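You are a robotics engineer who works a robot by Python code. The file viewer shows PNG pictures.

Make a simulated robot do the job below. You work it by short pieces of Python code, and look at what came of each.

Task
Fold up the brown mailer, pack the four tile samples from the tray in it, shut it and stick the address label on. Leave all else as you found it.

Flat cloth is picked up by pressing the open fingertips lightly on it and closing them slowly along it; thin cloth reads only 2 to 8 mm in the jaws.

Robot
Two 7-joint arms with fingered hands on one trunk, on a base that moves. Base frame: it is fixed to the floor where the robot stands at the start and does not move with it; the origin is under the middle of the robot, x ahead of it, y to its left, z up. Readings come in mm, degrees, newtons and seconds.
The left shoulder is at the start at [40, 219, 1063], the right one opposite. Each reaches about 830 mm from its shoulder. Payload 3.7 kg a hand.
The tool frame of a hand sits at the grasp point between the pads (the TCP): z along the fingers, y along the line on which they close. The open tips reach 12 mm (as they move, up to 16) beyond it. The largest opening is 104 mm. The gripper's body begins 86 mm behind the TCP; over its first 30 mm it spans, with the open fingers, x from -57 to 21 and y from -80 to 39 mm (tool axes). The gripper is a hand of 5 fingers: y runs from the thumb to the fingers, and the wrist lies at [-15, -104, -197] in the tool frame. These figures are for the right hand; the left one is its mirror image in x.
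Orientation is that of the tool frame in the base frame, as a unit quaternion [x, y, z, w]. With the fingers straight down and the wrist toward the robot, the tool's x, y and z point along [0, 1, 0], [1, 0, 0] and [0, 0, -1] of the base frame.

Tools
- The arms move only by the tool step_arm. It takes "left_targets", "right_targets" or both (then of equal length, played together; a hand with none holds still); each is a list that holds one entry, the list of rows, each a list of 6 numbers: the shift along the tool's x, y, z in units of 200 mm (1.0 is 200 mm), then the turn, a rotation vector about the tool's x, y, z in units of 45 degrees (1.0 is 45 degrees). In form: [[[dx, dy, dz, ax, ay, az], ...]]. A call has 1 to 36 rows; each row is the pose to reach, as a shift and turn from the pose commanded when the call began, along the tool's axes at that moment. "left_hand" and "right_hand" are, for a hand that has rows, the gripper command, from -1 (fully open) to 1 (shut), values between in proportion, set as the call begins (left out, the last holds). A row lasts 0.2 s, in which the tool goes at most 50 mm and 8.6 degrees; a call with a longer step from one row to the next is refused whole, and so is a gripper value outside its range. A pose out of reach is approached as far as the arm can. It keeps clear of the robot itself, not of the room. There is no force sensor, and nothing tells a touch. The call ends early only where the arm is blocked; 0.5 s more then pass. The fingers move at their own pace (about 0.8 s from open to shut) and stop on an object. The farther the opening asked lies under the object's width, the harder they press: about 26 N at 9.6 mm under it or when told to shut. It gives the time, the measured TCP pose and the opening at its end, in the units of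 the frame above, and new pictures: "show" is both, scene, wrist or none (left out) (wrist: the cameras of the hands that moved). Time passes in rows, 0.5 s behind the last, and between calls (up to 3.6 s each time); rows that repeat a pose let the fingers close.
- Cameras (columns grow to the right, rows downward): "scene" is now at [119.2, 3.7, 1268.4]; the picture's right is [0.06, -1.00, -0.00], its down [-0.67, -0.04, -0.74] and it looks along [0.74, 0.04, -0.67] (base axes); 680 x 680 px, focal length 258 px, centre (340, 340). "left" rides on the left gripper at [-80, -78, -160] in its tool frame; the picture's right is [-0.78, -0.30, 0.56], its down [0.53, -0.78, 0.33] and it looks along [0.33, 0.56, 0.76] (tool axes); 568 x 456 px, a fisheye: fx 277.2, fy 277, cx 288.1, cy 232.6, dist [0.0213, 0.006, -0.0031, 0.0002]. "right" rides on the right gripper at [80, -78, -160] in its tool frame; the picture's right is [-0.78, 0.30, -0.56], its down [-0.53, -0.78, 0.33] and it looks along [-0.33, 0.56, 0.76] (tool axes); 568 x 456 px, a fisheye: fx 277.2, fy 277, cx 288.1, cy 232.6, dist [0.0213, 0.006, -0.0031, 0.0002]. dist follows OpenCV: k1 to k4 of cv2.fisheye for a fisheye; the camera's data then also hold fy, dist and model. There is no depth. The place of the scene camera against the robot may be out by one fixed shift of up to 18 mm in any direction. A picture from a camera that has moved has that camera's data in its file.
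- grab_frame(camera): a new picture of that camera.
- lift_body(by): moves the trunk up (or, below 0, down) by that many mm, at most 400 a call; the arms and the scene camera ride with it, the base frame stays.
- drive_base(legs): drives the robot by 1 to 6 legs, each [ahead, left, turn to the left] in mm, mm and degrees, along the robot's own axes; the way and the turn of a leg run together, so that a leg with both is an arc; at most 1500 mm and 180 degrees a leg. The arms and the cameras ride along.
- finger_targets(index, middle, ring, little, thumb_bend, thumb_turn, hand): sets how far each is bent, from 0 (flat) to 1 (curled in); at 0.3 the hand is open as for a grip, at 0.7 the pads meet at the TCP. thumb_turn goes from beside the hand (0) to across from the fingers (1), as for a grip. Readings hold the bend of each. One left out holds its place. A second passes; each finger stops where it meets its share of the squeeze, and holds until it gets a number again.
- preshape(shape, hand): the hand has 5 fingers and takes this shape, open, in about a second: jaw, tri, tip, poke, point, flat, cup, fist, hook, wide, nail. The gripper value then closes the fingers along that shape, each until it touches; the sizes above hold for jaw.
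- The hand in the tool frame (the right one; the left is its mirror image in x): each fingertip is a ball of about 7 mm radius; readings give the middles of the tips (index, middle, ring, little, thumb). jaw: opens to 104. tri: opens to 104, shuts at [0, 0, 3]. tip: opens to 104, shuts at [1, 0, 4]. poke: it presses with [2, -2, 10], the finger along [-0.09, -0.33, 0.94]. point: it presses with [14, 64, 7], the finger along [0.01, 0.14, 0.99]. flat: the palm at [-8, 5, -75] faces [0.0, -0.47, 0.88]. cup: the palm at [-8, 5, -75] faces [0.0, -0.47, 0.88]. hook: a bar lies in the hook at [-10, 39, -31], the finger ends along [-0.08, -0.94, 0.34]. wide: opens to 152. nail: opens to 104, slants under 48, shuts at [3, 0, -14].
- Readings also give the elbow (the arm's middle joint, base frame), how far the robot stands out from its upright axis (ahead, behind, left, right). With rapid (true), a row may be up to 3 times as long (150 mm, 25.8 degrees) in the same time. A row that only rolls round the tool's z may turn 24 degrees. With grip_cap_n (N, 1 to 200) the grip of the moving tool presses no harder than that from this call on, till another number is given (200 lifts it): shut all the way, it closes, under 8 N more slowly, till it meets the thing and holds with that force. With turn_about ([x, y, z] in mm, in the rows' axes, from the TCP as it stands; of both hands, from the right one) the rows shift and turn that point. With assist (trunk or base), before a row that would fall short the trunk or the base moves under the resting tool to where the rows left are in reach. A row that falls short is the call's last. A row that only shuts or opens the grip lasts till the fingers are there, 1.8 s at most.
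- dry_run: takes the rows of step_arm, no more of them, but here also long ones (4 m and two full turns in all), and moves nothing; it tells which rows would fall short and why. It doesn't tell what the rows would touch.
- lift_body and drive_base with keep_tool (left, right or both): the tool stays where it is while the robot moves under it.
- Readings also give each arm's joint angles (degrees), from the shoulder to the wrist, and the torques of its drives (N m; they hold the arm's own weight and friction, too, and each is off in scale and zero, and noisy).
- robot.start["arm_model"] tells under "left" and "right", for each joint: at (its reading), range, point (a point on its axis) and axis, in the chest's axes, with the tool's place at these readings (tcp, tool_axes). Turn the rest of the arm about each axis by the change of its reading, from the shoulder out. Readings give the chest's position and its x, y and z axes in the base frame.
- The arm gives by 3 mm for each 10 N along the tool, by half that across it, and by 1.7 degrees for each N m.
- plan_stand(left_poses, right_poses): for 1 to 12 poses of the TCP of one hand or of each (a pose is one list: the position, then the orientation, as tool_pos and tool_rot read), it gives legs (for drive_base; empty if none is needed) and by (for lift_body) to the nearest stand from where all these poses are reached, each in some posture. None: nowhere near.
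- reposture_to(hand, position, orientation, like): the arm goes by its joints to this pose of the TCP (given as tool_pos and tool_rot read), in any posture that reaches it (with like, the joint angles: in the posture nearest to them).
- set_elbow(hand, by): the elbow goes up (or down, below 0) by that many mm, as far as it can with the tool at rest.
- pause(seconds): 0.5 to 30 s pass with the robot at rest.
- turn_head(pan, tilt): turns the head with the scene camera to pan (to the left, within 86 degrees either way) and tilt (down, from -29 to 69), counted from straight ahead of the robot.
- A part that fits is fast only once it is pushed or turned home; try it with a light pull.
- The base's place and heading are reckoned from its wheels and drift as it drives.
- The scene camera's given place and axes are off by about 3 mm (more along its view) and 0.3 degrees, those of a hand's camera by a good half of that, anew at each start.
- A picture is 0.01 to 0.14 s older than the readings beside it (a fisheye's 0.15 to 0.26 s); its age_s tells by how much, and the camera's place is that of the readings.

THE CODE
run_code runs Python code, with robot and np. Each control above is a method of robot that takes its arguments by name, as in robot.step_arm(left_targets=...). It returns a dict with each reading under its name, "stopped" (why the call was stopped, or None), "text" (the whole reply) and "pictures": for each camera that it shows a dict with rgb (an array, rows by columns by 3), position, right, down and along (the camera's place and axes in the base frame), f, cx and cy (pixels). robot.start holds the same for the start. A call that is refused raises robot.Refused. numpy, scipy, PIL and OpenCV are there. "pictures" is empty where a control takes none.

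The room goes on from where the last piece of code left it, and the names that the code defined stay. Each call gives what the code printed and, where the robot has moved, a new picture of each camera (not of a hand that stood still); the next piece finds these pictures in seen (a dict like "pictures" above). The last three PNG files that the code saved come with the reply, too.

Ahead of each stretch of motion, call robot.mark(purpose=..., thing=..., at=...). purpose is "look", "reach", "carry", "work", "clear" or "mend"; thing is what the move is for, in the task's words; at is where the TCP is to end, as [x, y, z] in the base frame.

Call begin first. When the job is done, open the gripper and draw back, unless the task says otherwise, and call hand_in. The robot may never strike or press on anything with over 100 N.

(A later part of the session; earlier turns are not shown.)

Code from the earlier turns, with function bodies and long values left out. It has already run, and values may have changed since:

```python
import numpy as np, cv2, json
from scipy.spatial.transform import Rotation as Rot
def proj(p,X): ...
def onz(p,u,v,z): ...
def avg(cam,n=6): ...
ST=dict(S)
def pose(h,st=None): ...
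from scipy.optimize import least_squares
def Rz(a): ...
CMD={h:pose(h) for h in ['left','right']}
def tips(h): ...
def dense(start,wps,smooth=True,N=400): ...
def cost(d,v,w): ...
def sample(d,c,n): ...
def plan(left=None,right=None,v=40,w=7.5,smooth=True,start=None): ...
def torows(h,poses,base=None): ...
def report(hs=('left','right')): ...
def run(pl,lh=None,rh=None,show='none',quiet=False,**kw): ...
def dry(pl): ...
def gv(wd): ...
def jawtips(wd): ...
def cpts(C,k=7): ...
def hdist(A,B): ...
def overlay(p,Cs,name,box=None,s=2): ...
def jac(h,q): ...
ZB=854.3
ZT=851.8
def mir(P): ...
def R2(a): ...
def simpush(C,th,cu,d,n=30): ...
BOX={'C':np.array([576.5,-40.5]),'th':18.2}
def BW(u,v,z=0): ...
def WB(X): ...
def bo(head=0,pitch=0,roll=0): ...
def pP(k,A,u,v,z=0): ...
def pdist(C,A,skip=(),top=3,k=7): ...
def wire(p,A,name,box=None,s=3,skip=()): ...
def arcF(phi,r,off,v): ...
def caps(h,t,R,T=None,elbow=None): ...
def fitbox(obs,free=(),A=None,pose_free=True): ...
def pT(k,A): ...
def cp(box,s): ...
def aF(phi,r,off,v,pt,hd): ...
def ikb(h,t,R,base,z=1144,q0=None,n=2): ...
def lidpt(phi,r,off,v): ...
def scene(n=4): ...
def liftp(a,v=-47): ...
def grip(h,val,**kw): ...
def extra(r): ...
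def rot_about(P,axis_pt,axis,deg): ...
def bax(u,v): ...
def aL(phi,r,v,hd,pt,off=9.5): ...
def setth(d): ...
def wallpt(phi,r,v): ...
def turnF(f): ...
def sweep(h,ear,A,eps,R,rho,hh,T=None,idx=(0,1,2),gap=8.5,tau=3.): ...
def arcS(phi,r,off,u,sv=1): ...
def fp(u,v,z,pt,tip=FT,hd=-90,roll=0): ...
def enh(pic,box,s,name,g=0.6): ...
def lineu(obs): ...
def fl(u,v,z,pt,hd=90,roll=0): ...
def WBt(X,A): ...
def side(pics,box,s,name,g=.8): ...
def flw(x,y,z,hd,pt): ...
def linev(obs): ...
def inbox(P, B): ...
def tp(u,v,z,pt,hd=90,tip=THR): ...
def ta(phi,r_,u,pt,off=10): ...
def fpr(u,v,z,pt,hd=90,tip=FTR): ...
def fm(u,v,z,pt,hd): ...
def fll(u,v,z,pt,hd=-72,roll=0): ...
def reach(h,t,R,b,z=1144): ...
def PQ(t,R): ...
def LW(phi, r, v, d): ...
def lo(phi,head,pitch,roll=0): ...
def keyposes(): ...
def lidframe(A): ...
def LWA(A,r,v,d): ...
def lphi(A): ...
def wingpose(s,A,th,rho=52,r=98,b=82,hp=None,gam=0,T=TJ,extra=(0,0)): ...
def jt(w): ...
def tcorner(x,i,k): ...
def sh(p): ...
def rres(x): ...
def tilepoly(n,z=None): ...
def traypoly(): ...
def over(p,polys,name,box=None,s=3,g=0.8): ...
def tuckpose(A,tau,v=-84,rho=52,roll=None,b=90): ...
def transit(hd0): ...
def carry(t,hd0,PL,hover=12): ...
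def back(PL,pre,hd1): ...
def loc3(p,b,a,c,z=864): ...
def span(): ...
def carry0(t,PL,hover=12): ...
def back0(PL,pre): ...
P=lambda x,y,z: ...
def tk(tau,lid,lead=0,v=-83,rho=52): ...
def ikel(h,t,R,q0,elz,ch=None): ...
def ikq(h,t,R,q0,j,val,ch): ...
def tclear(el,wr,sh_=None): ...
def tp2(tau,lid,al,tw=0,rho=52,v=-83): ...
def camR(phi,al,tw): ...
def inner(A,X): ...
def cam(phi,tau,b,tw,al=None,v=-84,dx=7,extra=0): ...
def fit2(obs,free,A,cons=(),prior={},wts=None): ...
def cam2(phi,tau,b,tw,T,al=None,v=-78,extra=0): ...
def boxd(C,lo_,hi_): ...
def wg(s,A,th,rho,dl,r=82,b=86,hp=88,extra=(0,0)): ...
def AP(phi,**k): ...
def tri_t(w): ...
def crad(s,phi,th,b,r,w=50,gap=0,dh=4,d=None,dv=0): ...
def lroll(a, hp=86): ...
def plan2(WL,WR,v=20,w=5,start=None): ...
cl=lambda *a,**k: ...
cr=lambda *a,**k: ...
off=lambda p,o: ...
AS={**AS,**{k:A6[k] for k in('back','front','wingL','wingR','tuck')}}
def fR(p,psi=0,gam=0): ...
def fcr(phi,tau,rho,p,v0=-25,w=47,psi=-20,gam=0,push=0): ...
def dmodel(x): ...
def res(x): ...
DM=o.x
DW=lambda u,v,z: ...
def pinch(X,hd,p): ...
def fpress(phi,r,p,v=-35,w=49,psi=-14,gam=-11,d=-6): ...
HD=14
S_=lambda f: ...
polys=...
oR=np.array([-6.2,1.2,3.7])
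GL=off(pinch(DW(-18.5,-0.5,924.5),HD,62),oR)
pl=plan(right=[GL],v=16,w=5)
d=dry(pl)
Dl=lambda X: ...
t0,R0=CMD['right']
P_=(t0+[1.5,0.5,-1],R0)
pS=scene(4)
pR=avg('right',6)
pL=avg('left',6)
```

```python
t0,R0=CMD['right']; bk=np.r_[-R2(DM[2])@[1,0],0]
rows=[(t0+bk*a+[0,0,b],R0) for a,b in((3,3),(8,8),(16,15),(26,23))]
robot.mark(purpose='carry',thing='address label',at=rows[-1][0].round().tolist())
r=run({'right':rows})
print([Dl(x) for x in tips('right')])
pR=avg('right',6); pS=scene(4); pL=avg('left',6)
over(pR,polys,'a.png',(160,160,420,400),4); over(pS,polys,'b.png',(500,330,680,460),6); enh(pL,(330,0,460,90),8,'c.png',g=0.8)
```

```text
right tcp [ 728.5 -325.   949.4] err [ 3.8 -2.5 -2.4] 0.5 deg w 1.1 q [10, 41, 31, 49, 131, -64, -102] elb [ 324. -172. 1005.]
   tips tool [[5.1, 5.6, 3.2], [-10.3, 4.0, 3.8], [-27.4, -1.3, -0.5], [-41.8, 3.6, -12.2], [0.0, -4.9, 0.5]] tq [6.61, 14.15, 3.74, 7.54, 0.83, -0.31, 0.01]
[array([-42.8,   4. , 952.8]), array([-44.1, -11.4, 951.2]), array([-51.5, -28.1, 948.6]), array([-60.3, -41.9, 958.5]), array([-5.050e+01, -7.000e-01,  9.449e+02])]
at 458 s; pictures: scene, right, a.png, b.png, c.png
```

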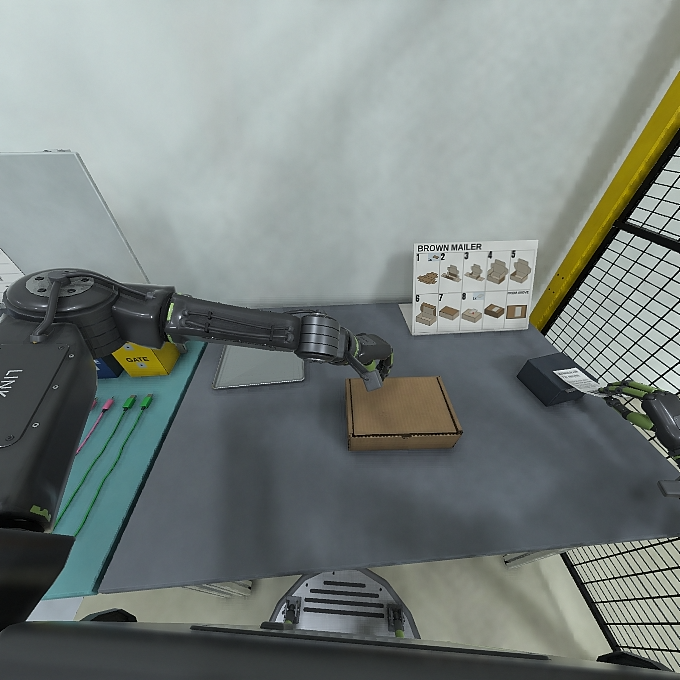

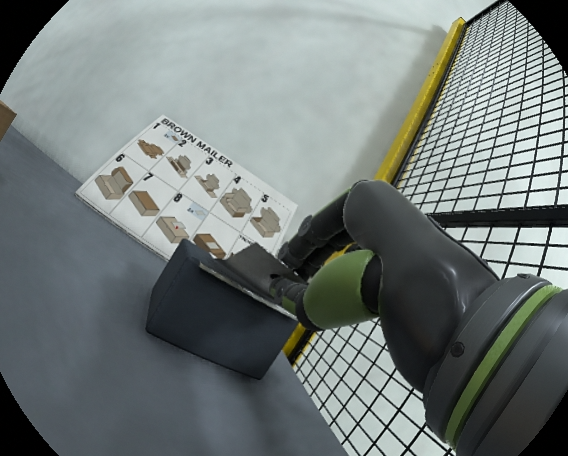

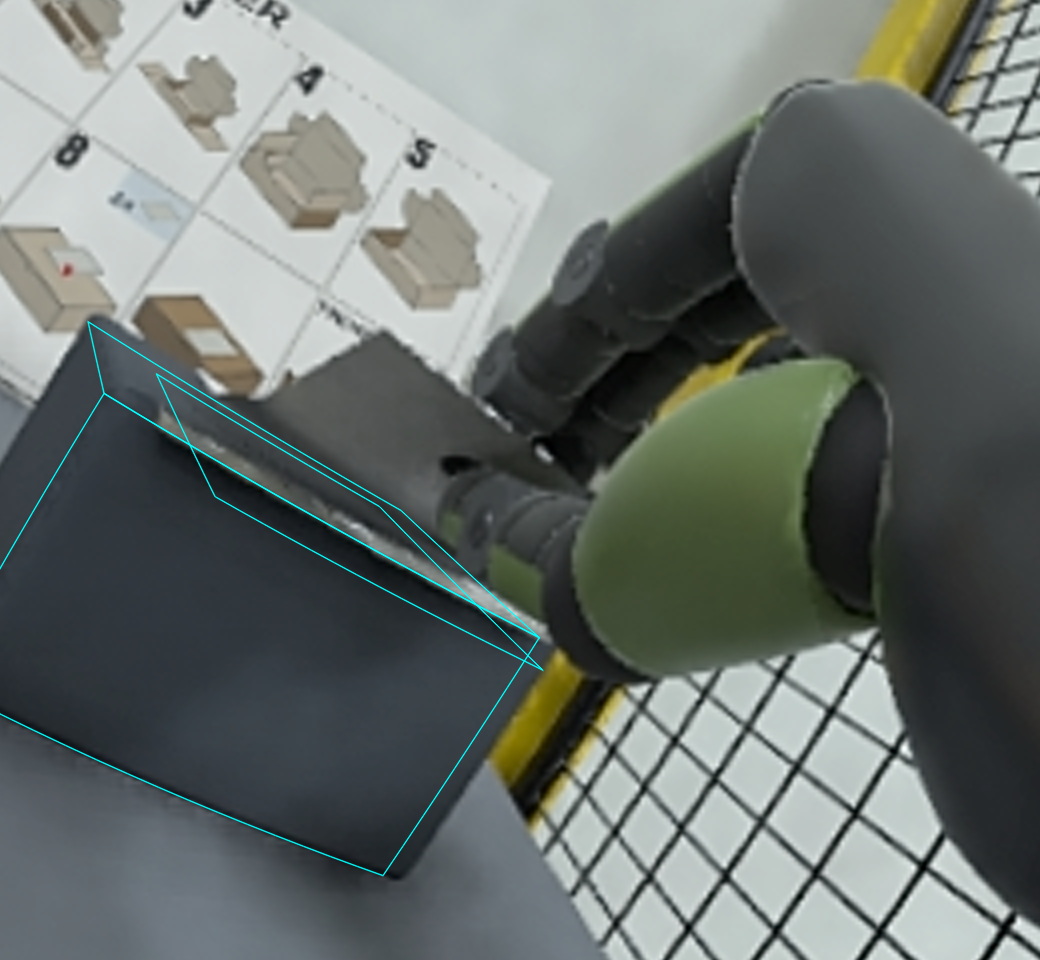

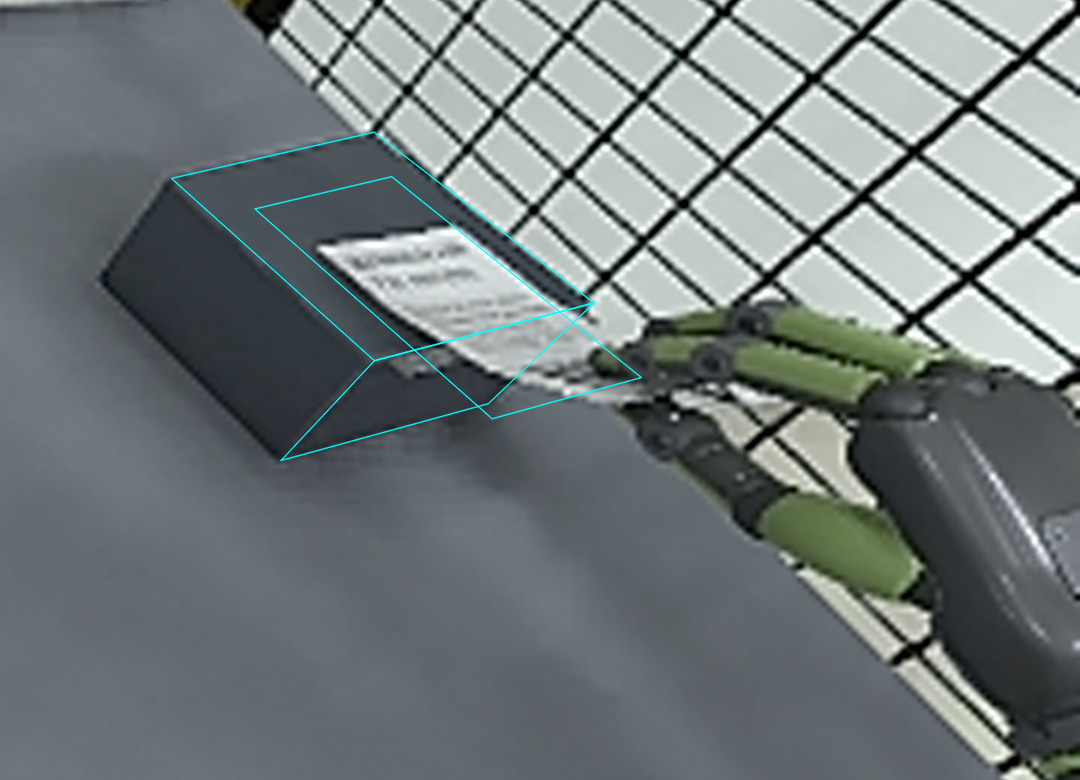

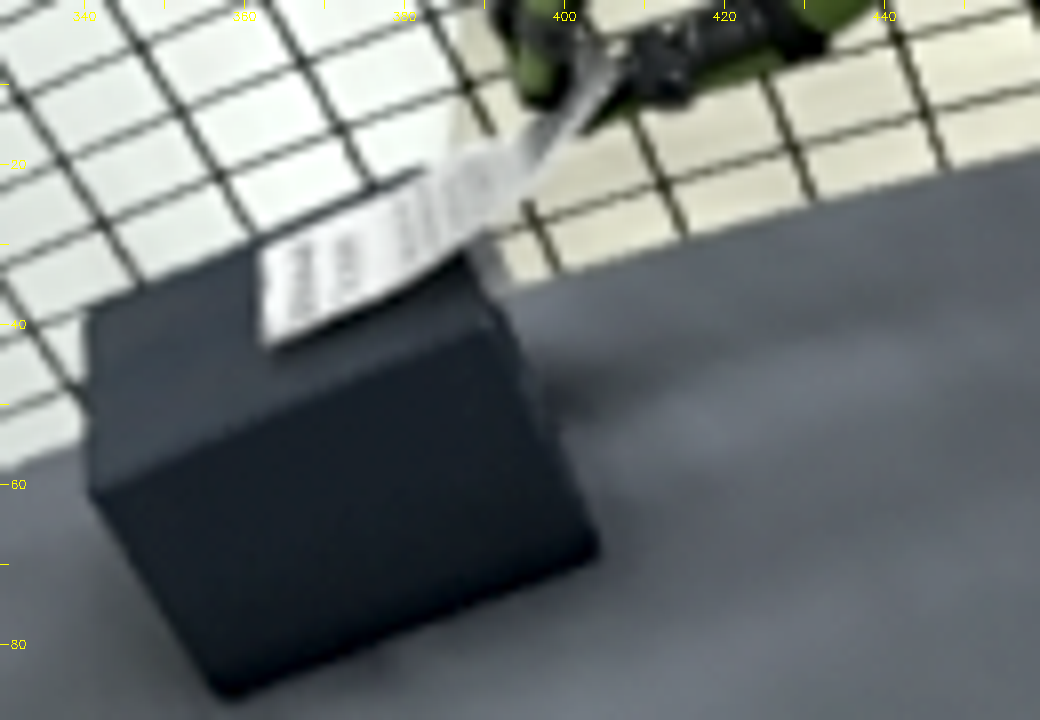

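```python
t0,R0=CMD['right']
HV=pinch(BW(-52,-20,77+105),7,60)
WR=[(t0+bk*28+[0,4,42],R0),pinch([672,-215,1032],12,61),pinch([655,-40,1040],9,60),HV]
pl=plan(right=WR,v=36,w=6); d=dry(pl); assert 'every row' in d['text']
robot.mark(purpose='carry',thing='address label',at=HV[0].round().tolist())
r=run(pl); report(['left'])
pR=avg('right',6); pS=scene(6); pL=avg('left',6)
enh(pS,(330,330,500,480),7,'b.png',g=0.8); enh(pL,(280,80,500,330),5,'c.png',g=0.8); enh(pR,(140,180,380,420),4,'a.png',g=0.7)
```

```text
16 rows; every row is in reach
right fingertips at the last pose, as now bent (base frame): [[650.0, 129.0, 1038.0], [652.0, 115.0, 1037.0], [647.0, 97.0, 1035.0], [642.0, 81.0, 1044.0], [644.0, 124.0, 1030.0]]
right tcp [ 645.3  124.  1035.6] err [ 3.4 -1.5 -2.5] 0.4 deg w 1.1 q [-10, 37, -34, 141, 123, 44, -109] elb [ 243. -135.  971.]
   tips tool [[5.1, 5.6, 3.2], [-10.6, 4.2, 3.6], [-27.4, -1.3, -0.5], [-41.8, 3.6, -12.2], [0.0, -4.9, 0.5]] tq [2.75, 4.41, 2.89, 8.18, -0.55, -0.44, 0.0]
left tcp [706.8 214.6 998.4] err [0.9 2.2 4.1] 0.6 deg w 6.2 q [97, 25, -108, 108, 54, -40, 56] elb [ 565.  599. 1261.]
   tips tool [[-8.5, 9.5, 4.2], [9.2, 10.0, 4.5], [24.7, -7.6, -55.5], [35.8, -8.2, -62.2], [-0.1, -10.1, 3.4]] tq [12.27, 1.31, 7.43, -1.95, -0.41, 0.06, -0.09]
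at 462 s; pictures: scene, right, b.png, c.png, a.png
```

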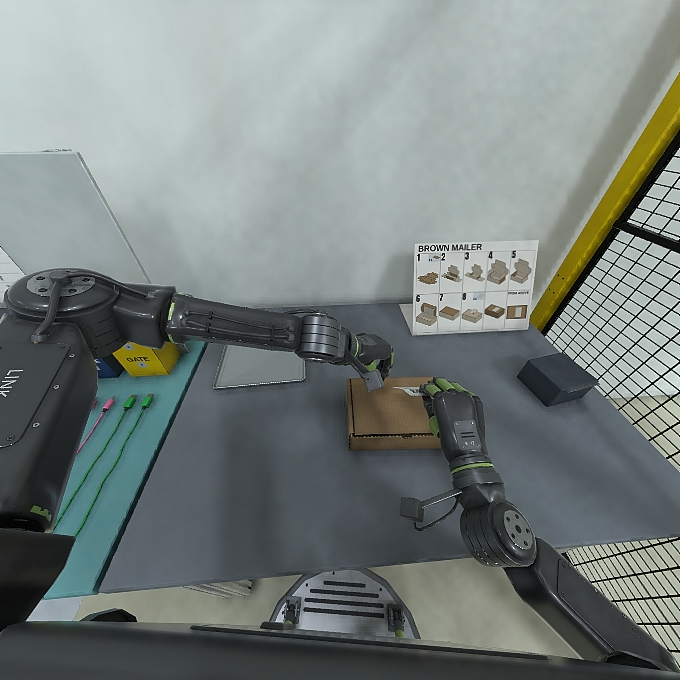

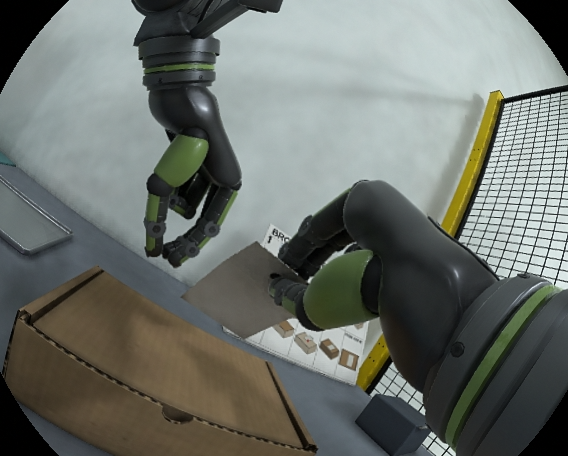

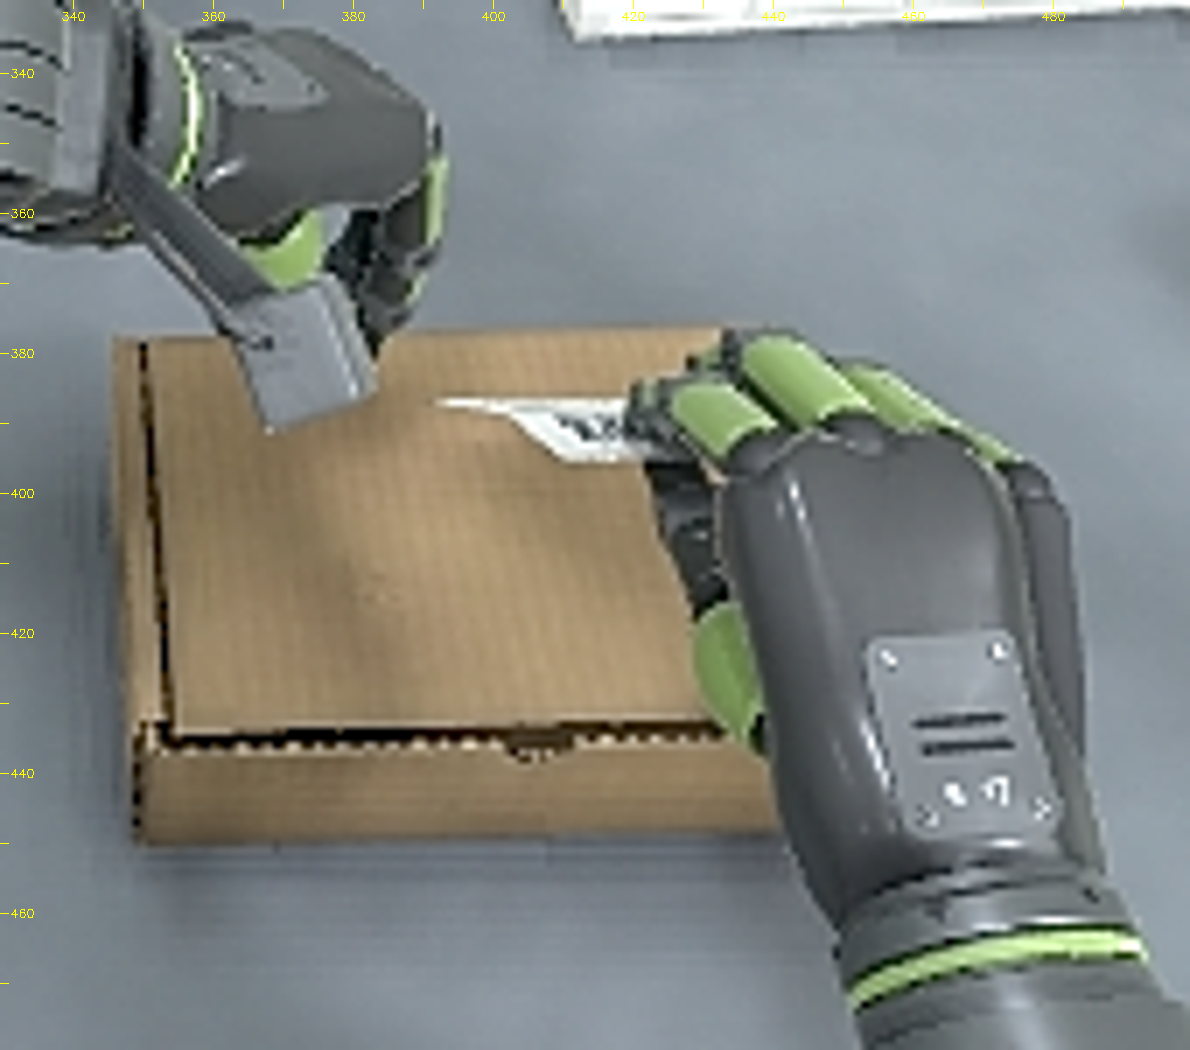

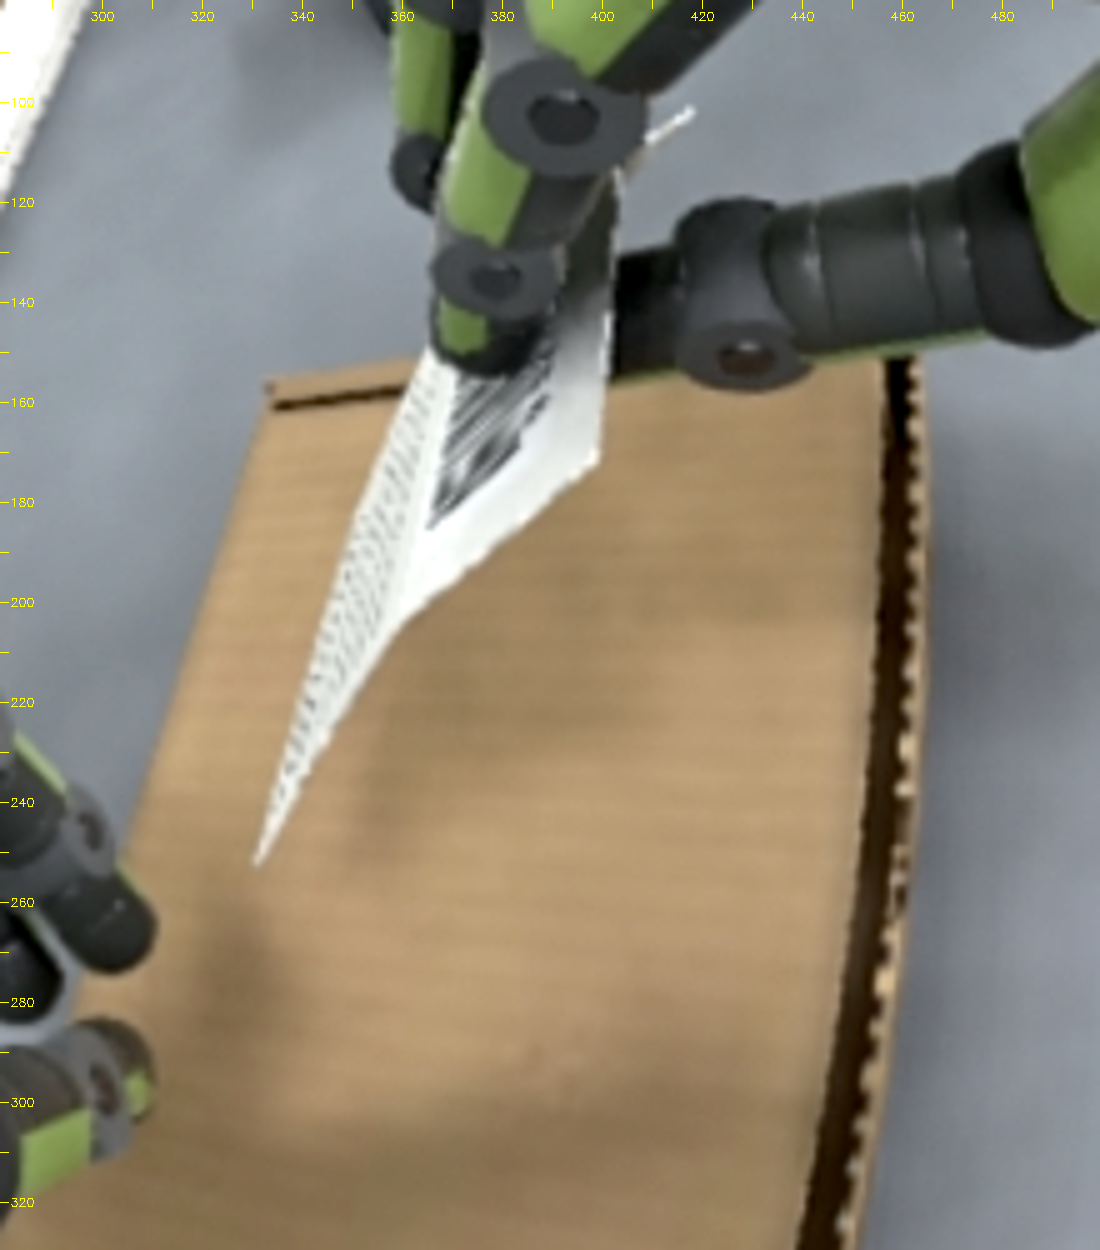

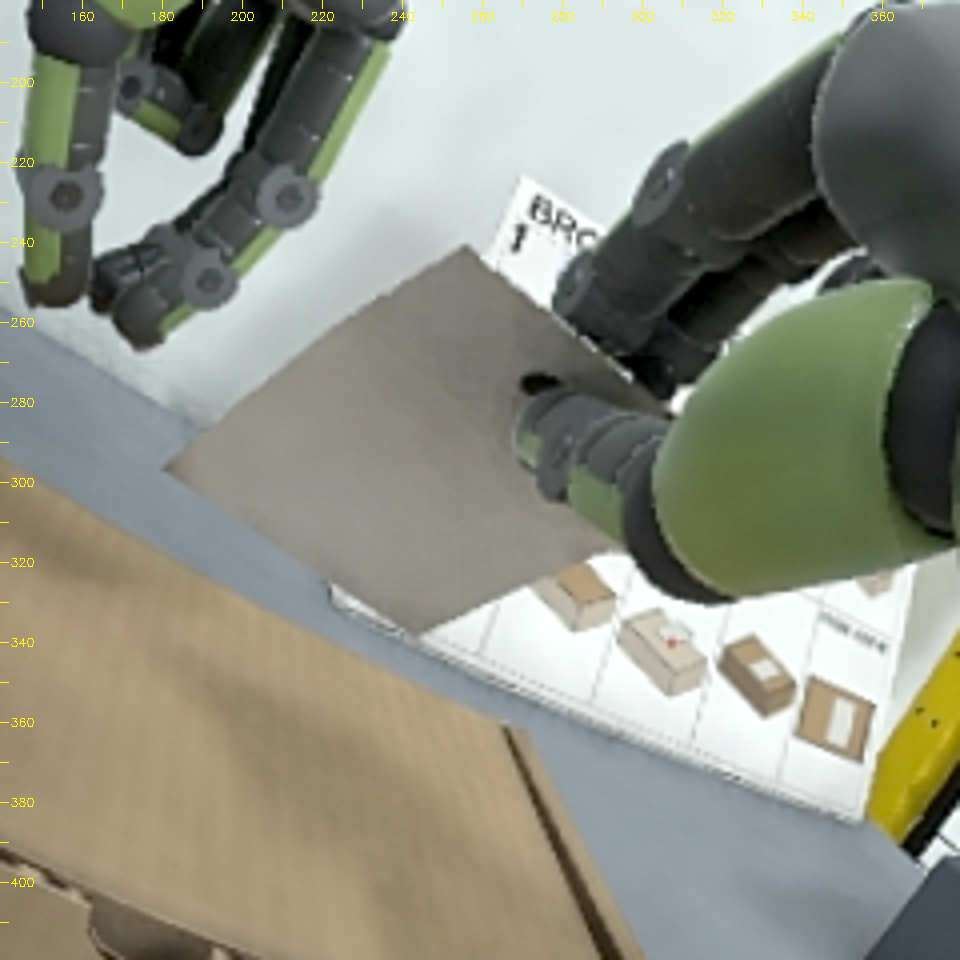

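```python
def T3(o):
    r_=least_squares(lambda X:np.concatenate([proj(p,X)-np.array(px) for p,px in o]),[680,140,1000.]); return r_.x,r_.fun.round(1)
FL,e=T3([(pL,(331,252)),(pR,(180.3,296.3)),(pS,(392,387))]); print('FL',WB(FL).round(1),e)
NL,e=T3([(pL,(399.3,171.3)),(pR,(255.7,240.7)),(pS,(410,395.3))]); print('NL',WB(NL).round(1),e)
KL,e=T3([(pL,(359,206)),(pR,(217.5,264))]); print('KL',WB(KL).round(1),e)
o=least_squares(lambda X:np.r_[proj(pR,X)-[243,338.3],np.linalg.norm(X-FL)-77],FL+[5,-75,0]); FR=o.x; print('FR',WB(FR).round(1))
o=least_squares(lambda X:np.r_[proj(pL,X)-[418,101.5],np.linalg.norm(X-NL)-77],NL+[5,-75,0]); NR=o.x; print('NR',WB(NR).round(1))
print(np.linalg.norm(FL-KL),np.linalg.norm(KL-NL),[WB(x).round() for x in tips('right')])
print(proj(pL,FR),proj(pS,FR))
AC={**AS,'lid':91,'tuck':88,'wingL':90,'wingR':90}
for nm,p,px in(('L backright',pL,(332.5,155.7)),('L frontright',pL,(463,147)),('S backleft',pS,(345.7,377.5)),('S frontleft',pS,(348.5,433)),('R backleft',pR,(100,266.5)),('R backright',pR,(271,362)),('R frontleft',pR,(19,311))): print(nm,WB(onz(p,*px,ZB+75)).round(1))
```

```text
FL [ 11.2  27.3 117.5] [-0.1  0.2  0.8  0.2 -1.3  0.6]
NL [-67.3  14.3 195. ] [-0.  -1.4 -1.9 -0.   0.4  0.6]
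KL [-34.4  18.5 168.1] [-0.1  3.   3.8  0.2]
FR [ 22.9 -48.  106.8]
NR [-66.2 -60.1 175.1]
68.65146298408362 42.73722674504865 [array([-46., -16., 185.]), array([-46., -32., 183.]), array([-51., -49., 181.]), array([-58., -64., 191.]), array([-54., -22., 177.])]
[346.23329458 183.19331365] [421.5422391  385.79964907]
L backright [  77.1 -118.2   75. ]
L frontright [ -82.  -107.8   75. ]
S backleft [ 77.7 125.7  75. ]
S frontleft [-73.4 125.4  75. ]
R backleft [ 75.7 119.9  75. ]
R backright [  79.3 -119.5   75. ]
R frontleft [-80.5 120.9  75. ]
at 462 s; pictures: none, as the robot has not moved
```

```python
a_,b_=np.array([331,252.]),np.array([364,149.]); nn=np.array([b_[1]-a_[1],a_[0]-b_[0]]); nn/=np.linalg.norm(nn)
o=least_squares(lambda X:np.r_[proj(pR,X)-[243,338.3],(np.linalg.norm(X-FL)-77)*0.7,(proj(pL,X)-a_)@nn,(X-FL)@(FL-KL)/68.7*0.5],FR); FR=o.x; print('FR',WB(FR).round(1),o.fun.round(1))
tH,RH=pose('right'); loc=lambda X:RH.T@(X-tH)
LB={k:loc(v) for k,v in dict(FL=FL,FR=FR,NL=NL,NR=NR,KL=KL).items()}
ew=(FL-FR)/np.linalg.norm(FL-FR); el=(FL-NL)/np.linalg.norm(FL-NL); print(Rz(-BOX['th'])@ew,Rz(-BOX['th'])@el)
ew2=ew-0.5*el*(ew@el); ew2/=np.linalg.norm(ew2)
vv=Rz(BOX['th'])@[0,1,0]; ax=np.cross(ew2,vv); Rc=Rot.from_rotvec(ax/np.linalg.norm(ax)*np.arcsin(np.linalg.norm(ax))).as_matrix()
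RP=Rot.from_rotvec(vv*np.radians(-3)).as_matrix()@Rc@RH
print(np.degrees(Rot.from_matrix(Rz(-BOX['th'])@RP@RH.T@Rz(BOX['th'])).as_rotvec()).round(1))
ZLID=75.5
def far_at(u,v,h,R): return (BW(u,v,ZLID+h)-R@((LB['FL']+LB['FR'])/2),R)
P1=far_at(57,-20,12,RP)
print(WB(P1[0]).round(1),{k:WB(P1[0]+RP@x).round(1) for k,x in LB.items()})
CLw=caps('left',*pose('left'),T=tri_t(5),elbow=ST['left_elbow']); print(hdist(caps('right',*P1,jt(0)),CLw))
oR=np.array([-3.4,1.5,2.5])
pl=plan(right=[off(P1,oR)],v=14,w=4); d=dry(pl); print(d['text'][:60])
```

```text
FR [ 15.2 -46.5 108.5] [ 0.7  1.4 -1.7  0.9 -0.1]
[-0.05379512  0.99106142  0.12207924] [ 0.70672583  0.11760419 -0.6976445 ]
[-6.8 -3.  -3.1]
[-11.8 -20.6 153.1] {'FL': array([56.9, 17.3, 87.6]), 'FR': array([ 57.1, -57.3,  87.4]), 'NL': array([-25.9,  17.6, 161.6]), 'NR': array([-28.2, -58.5, 150.5]), 'KL': array([  8.4,  16.9, 136.2])}
(45.0, 'f0', 'p0')
4 rows; every row is in reach
right fingertips at the last pose, as now bent (base frame): [[690.0, 134.0, 1009.0], [690.0, 119.0, 1010.0], [686.0, 101.0, 1010.0], [679.0, 87.0, 1020.0], [684.0, 127.0, 1002.0]]
every row is in reach
right fingertips at the last pose, as
at 462 s; pictures: scene
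```

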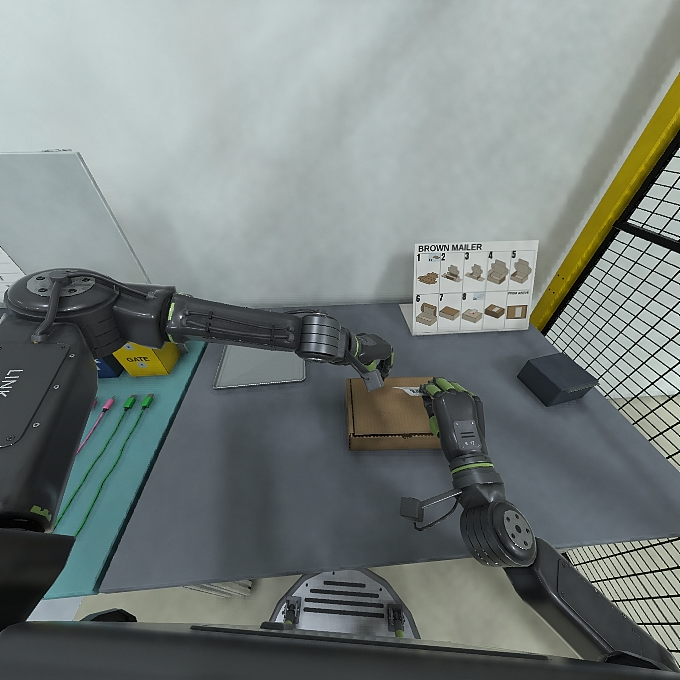

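```python
robot.mark(purpose='carry',thing='address label',at=P1[0].round().tolist())
r=run(pl)
pR=avg('right',6); pS=scene(6); pL=avg('left',6)
t,R=pose('right'); LP=[t+R@LB[k] for k in('FL','FR','NR','NL','KL')]
TG=[BW(59,18.5,ZLID),BW(59,-58.5,ZLID),BW(-57,-58.5,ZLID),BW(-57,18.5,ZLID)]
LIDP=[BW(76,109,ZLID),BW(76,-109,ZLID),BW(-74,-109,ZLID),BW(-74,109,ZLID)]
over(pS,[LP,TG,LIDP],'b.png',(330,350,480,470),7); over(pL,[LP,TG,LIDP],'c.png',(260,100,500,420),4); over(pR,[LP,TG,LIDP],'a.png',(0,200,380,456),3)
```

```text
right tcp [ 686.5  128.1 1006.9] err [ 4.9 -1.5 -3. ] 0.5 deg w 1.0 q [-5, 31, -36, 129, 115, 41, -109] elb [ 263. -105.  952.]
   tips tool [[7.0, 5.3, 2.5], [-10.6, 4.2, 3.6], [-27.4, -1.3, -0.5], [-41.8, 3.6, -12.2], [1.0, -5.0, 2.0]] tq [3.8, 3.24, 3.22, 9.13, -0.42, -0.13, 0.05]
at 463 s; pictures: scene, right, b.png, c.png, a.png
```

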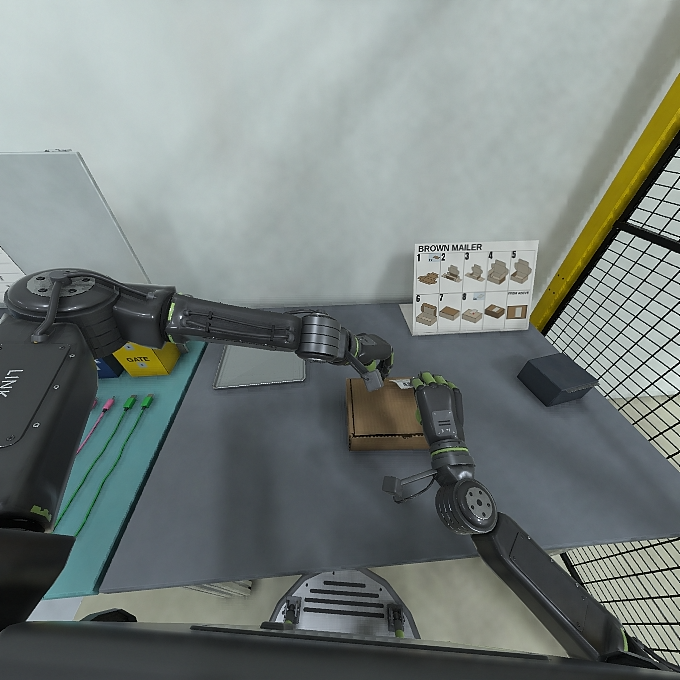

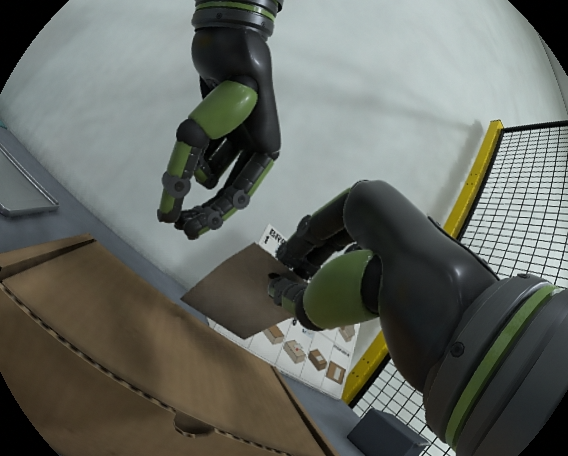

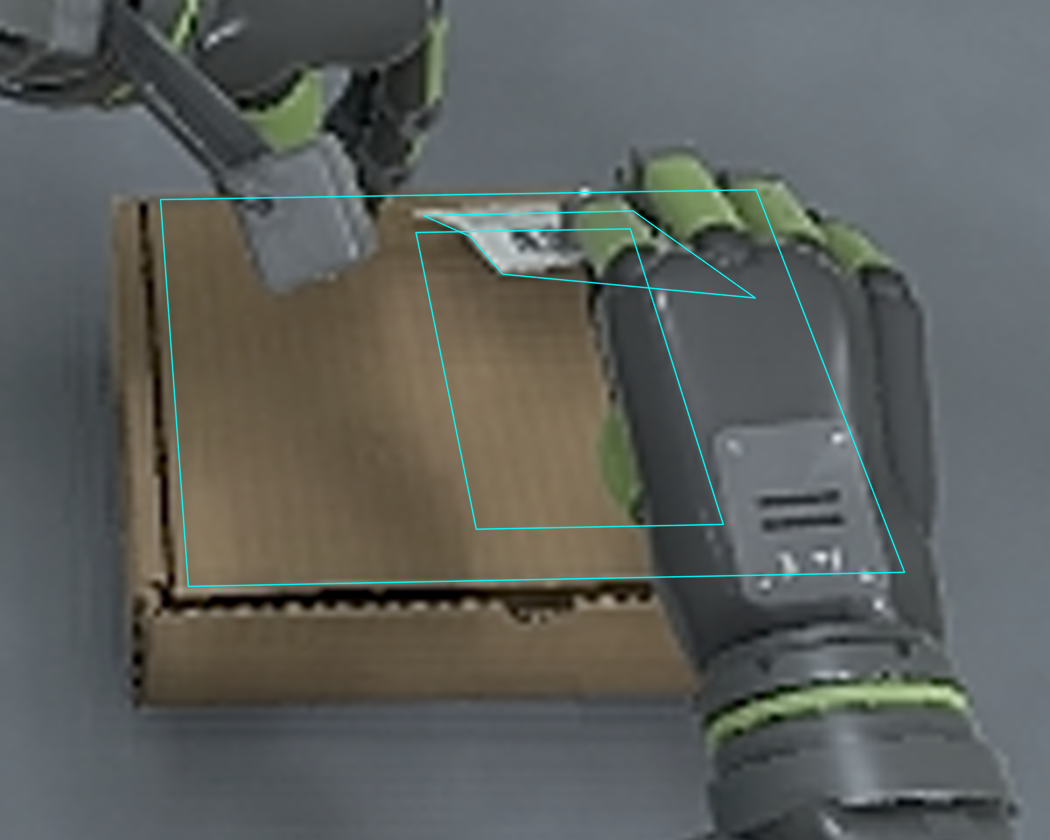

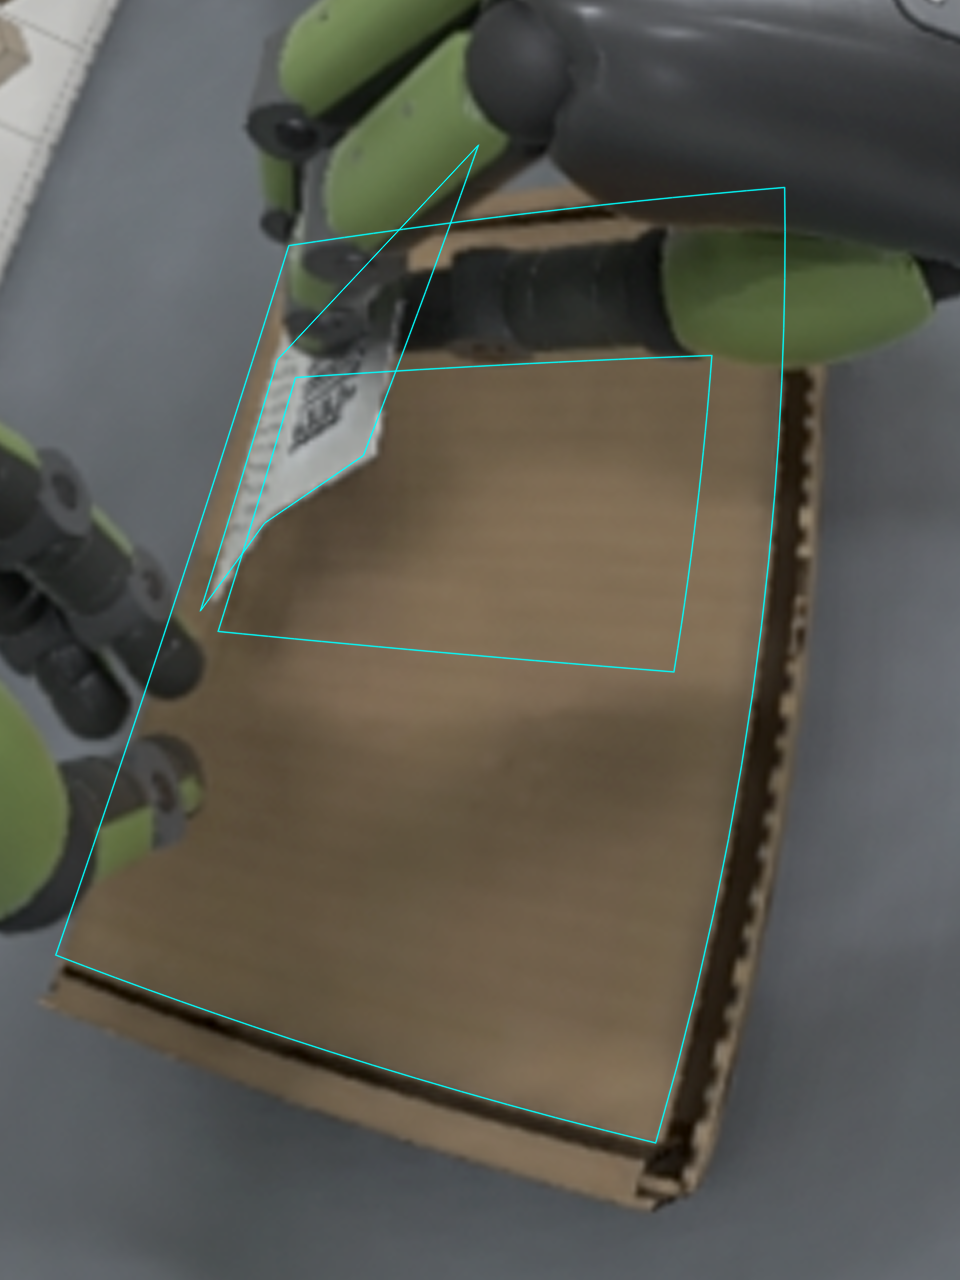

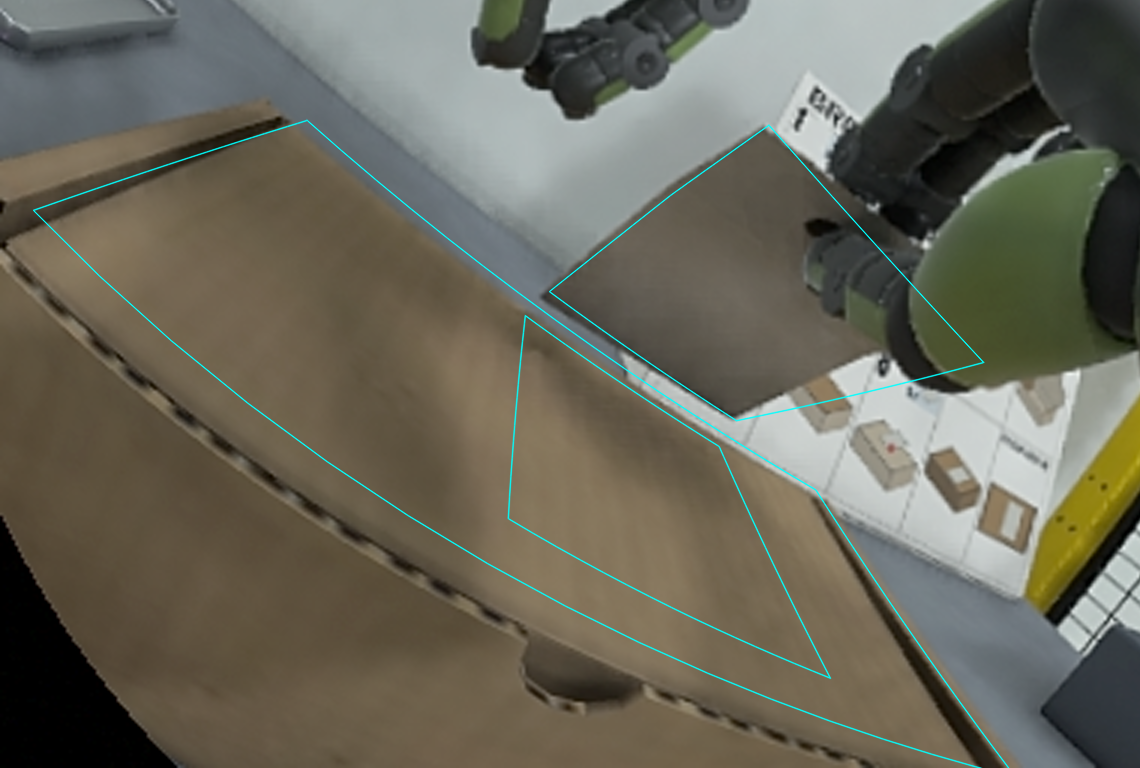

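```python
oR=np.array([-4.9,1.5,3.0]); oL=np.array([-1.,-2,-4.3])
WR0=[(BW(u,-20.3,z),RP) for u,z in((-11,141),(-19,128),(-27,114),(-32,103),(-33.5,98))]
RLp=bo(-55,3)
WL0=[(BW(22,50,138),bo(-53,7)),(BW(36,25,134),bo(-54,5)),(BW(44,0,126),bo(-55,4)),(BW(46,-16,112),RLp),(BW(46,-20,100),RLp)]
AC={**AS,'lid':91+2,'tuck':88,'wingL':90,'wingR':90}
Tr=np.array(ST['right_fingertips'])
for a,b in zip(WL0+[(BW(46,-20,85),RLp),(BW(20,-20,85),RLp)],WR0+[WR0[-1]]*2):
    Cr=caps('right',*b,Tr); P_,r_,nm=cpts(Cr); print(hdist(caps('left',*a,tri_t(5)),Cr),pdist(Cr,AC,top=2),round((P_[:,2]-r_).min()-ZT))
pl=plan2([off(p,oL) for p in WL0],[off(p,oR) for p in WR0],v=14,w=4); d=dry(pl); print(d['text'][:60])
```

```text
(39.0, 'f0', 'f0') [(53.3, 'lid', 'th'), (54.3, 'front', 'thenar')] 105
(39.8, 'f0', 'f0') [(40.1, 'front', 'thenar'), (40.7, 'lid', 'th')] 92
(48.4, 'thenar', 'p0') [(25.7, 'front', 'thenar'), (27.0, 'lid', 'th')] 78
(49.6, 'thenar', 'p0') [(15.1, 'front', 'thenar'), (16.2, 'lid', 'th')] 67
(49.0, 'thenar', 'p0') [(10.6, 'front', 'thenar'), (11.2, 'lid', 'th')] 62
(44.3, 'thenar', 'f0') [(10.6, 'front', 'thenar'), (11.2, 'lid', 'th')] 62
(20.6, 'thenar', 'f0') [(10.6, 'front', 'thenar'), (11.2, 'lid', 'th')] 62
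9 rows; every row is in reach
left fingertips at the last pose, as now bent (base frame): [[741.0, 118.0, 952.0], [756.0, 129.0, 952.0], [756.0, 155.0, 1011.0], [764.0, 163.0, 1017.0], [736.0, 139.0, 952.0]]
right fingertips at the last pose, as now bent (base frame): [[666.0, 134.0, 955.0], [667.0, 117.0, 956.0], [662.0, 100.0, 955.0], [655.0, 85.0, 966.0], [661.0, 127.0, 947.0]]
every row is in reach
left fingertips at the last pose, as n
at 463 s; pictures: scene
```

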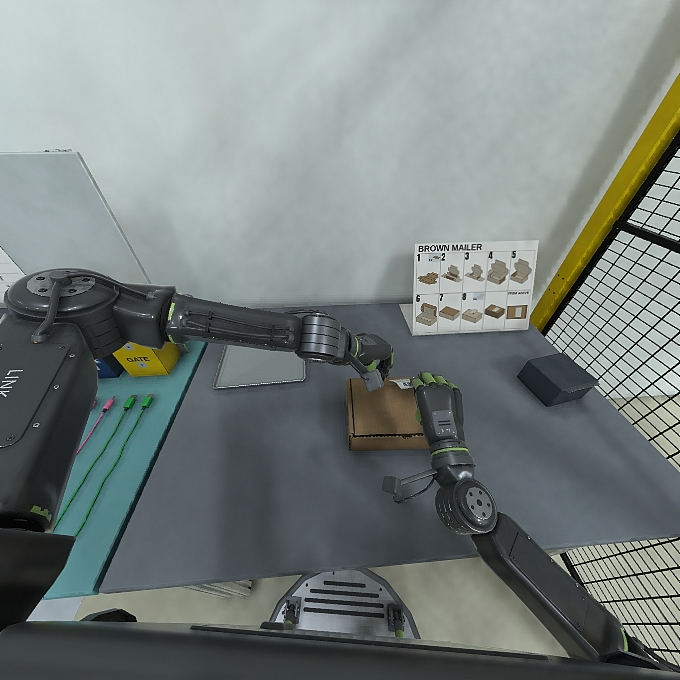

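```python
robot.mark(purpose='carry',thing='address label',at=WR0[-1][0].round().tolist())
r=run(pl)
pR=avg('right',6); pS=scene(6); pL=avg('left',6)
TG=[BW(58,18.5,75),BW(58,-58.5,75),BW(-58,-58.5,71.5),BW(-58,18.5,71.5)]
LIDP=[BW(76,109,75.5),BW(76,-109,75.5),BW(-76,-109,71),BW(-76,109,71)]
over(pS,[TG,LIDP],'b.png',(330,350,480,470),7); over(pL,[TG,LIDP],'c.png',(220,150,520,450),4); over(pR,[TG,LIDP],'a.png',(100,170,380,400),4)
```

```text
left tcp [742.3 130.6 955.9] err [ 0.7 -0.3  5.9] 0.4 deg w 6.2 q [94, 6, -111, 82, 70, -35, 42] elb [ 590.  493. 1247.]
   tips tool [[-8.5, 9.5, 4.2], [9.2, 10.0, 4.5], [24.7, -7.6, -55.5], [35.8, -8.2, -62.2], [-0.1, -10.1, 3.4]] tq [13.28, 1.84, 7.08, -2.56, -0.25, 0.23, -0.18]
right tcp [662.9 125.3 952.1] err [ 4.4 -3.1 -3.2] 0.4 deg w 1.0 q [-12, 31, -37, 122, 94, 40, -90] elb [ 229. -110.  956.]
   tips tool [[7.0, 5.3, 2.5], [-10.6, 4.2, 3.6], [-27.4, -1.3, -0.5], [-41.8, 3.6, -12.2], [1.0, -5.0, 2.0]] tq [3.0, 2.92, 2.47, 8.45, -0.61, 0.33, 0.1]
at 465 s; pictures: scene, right, left, b.png, c.png, a.png
```

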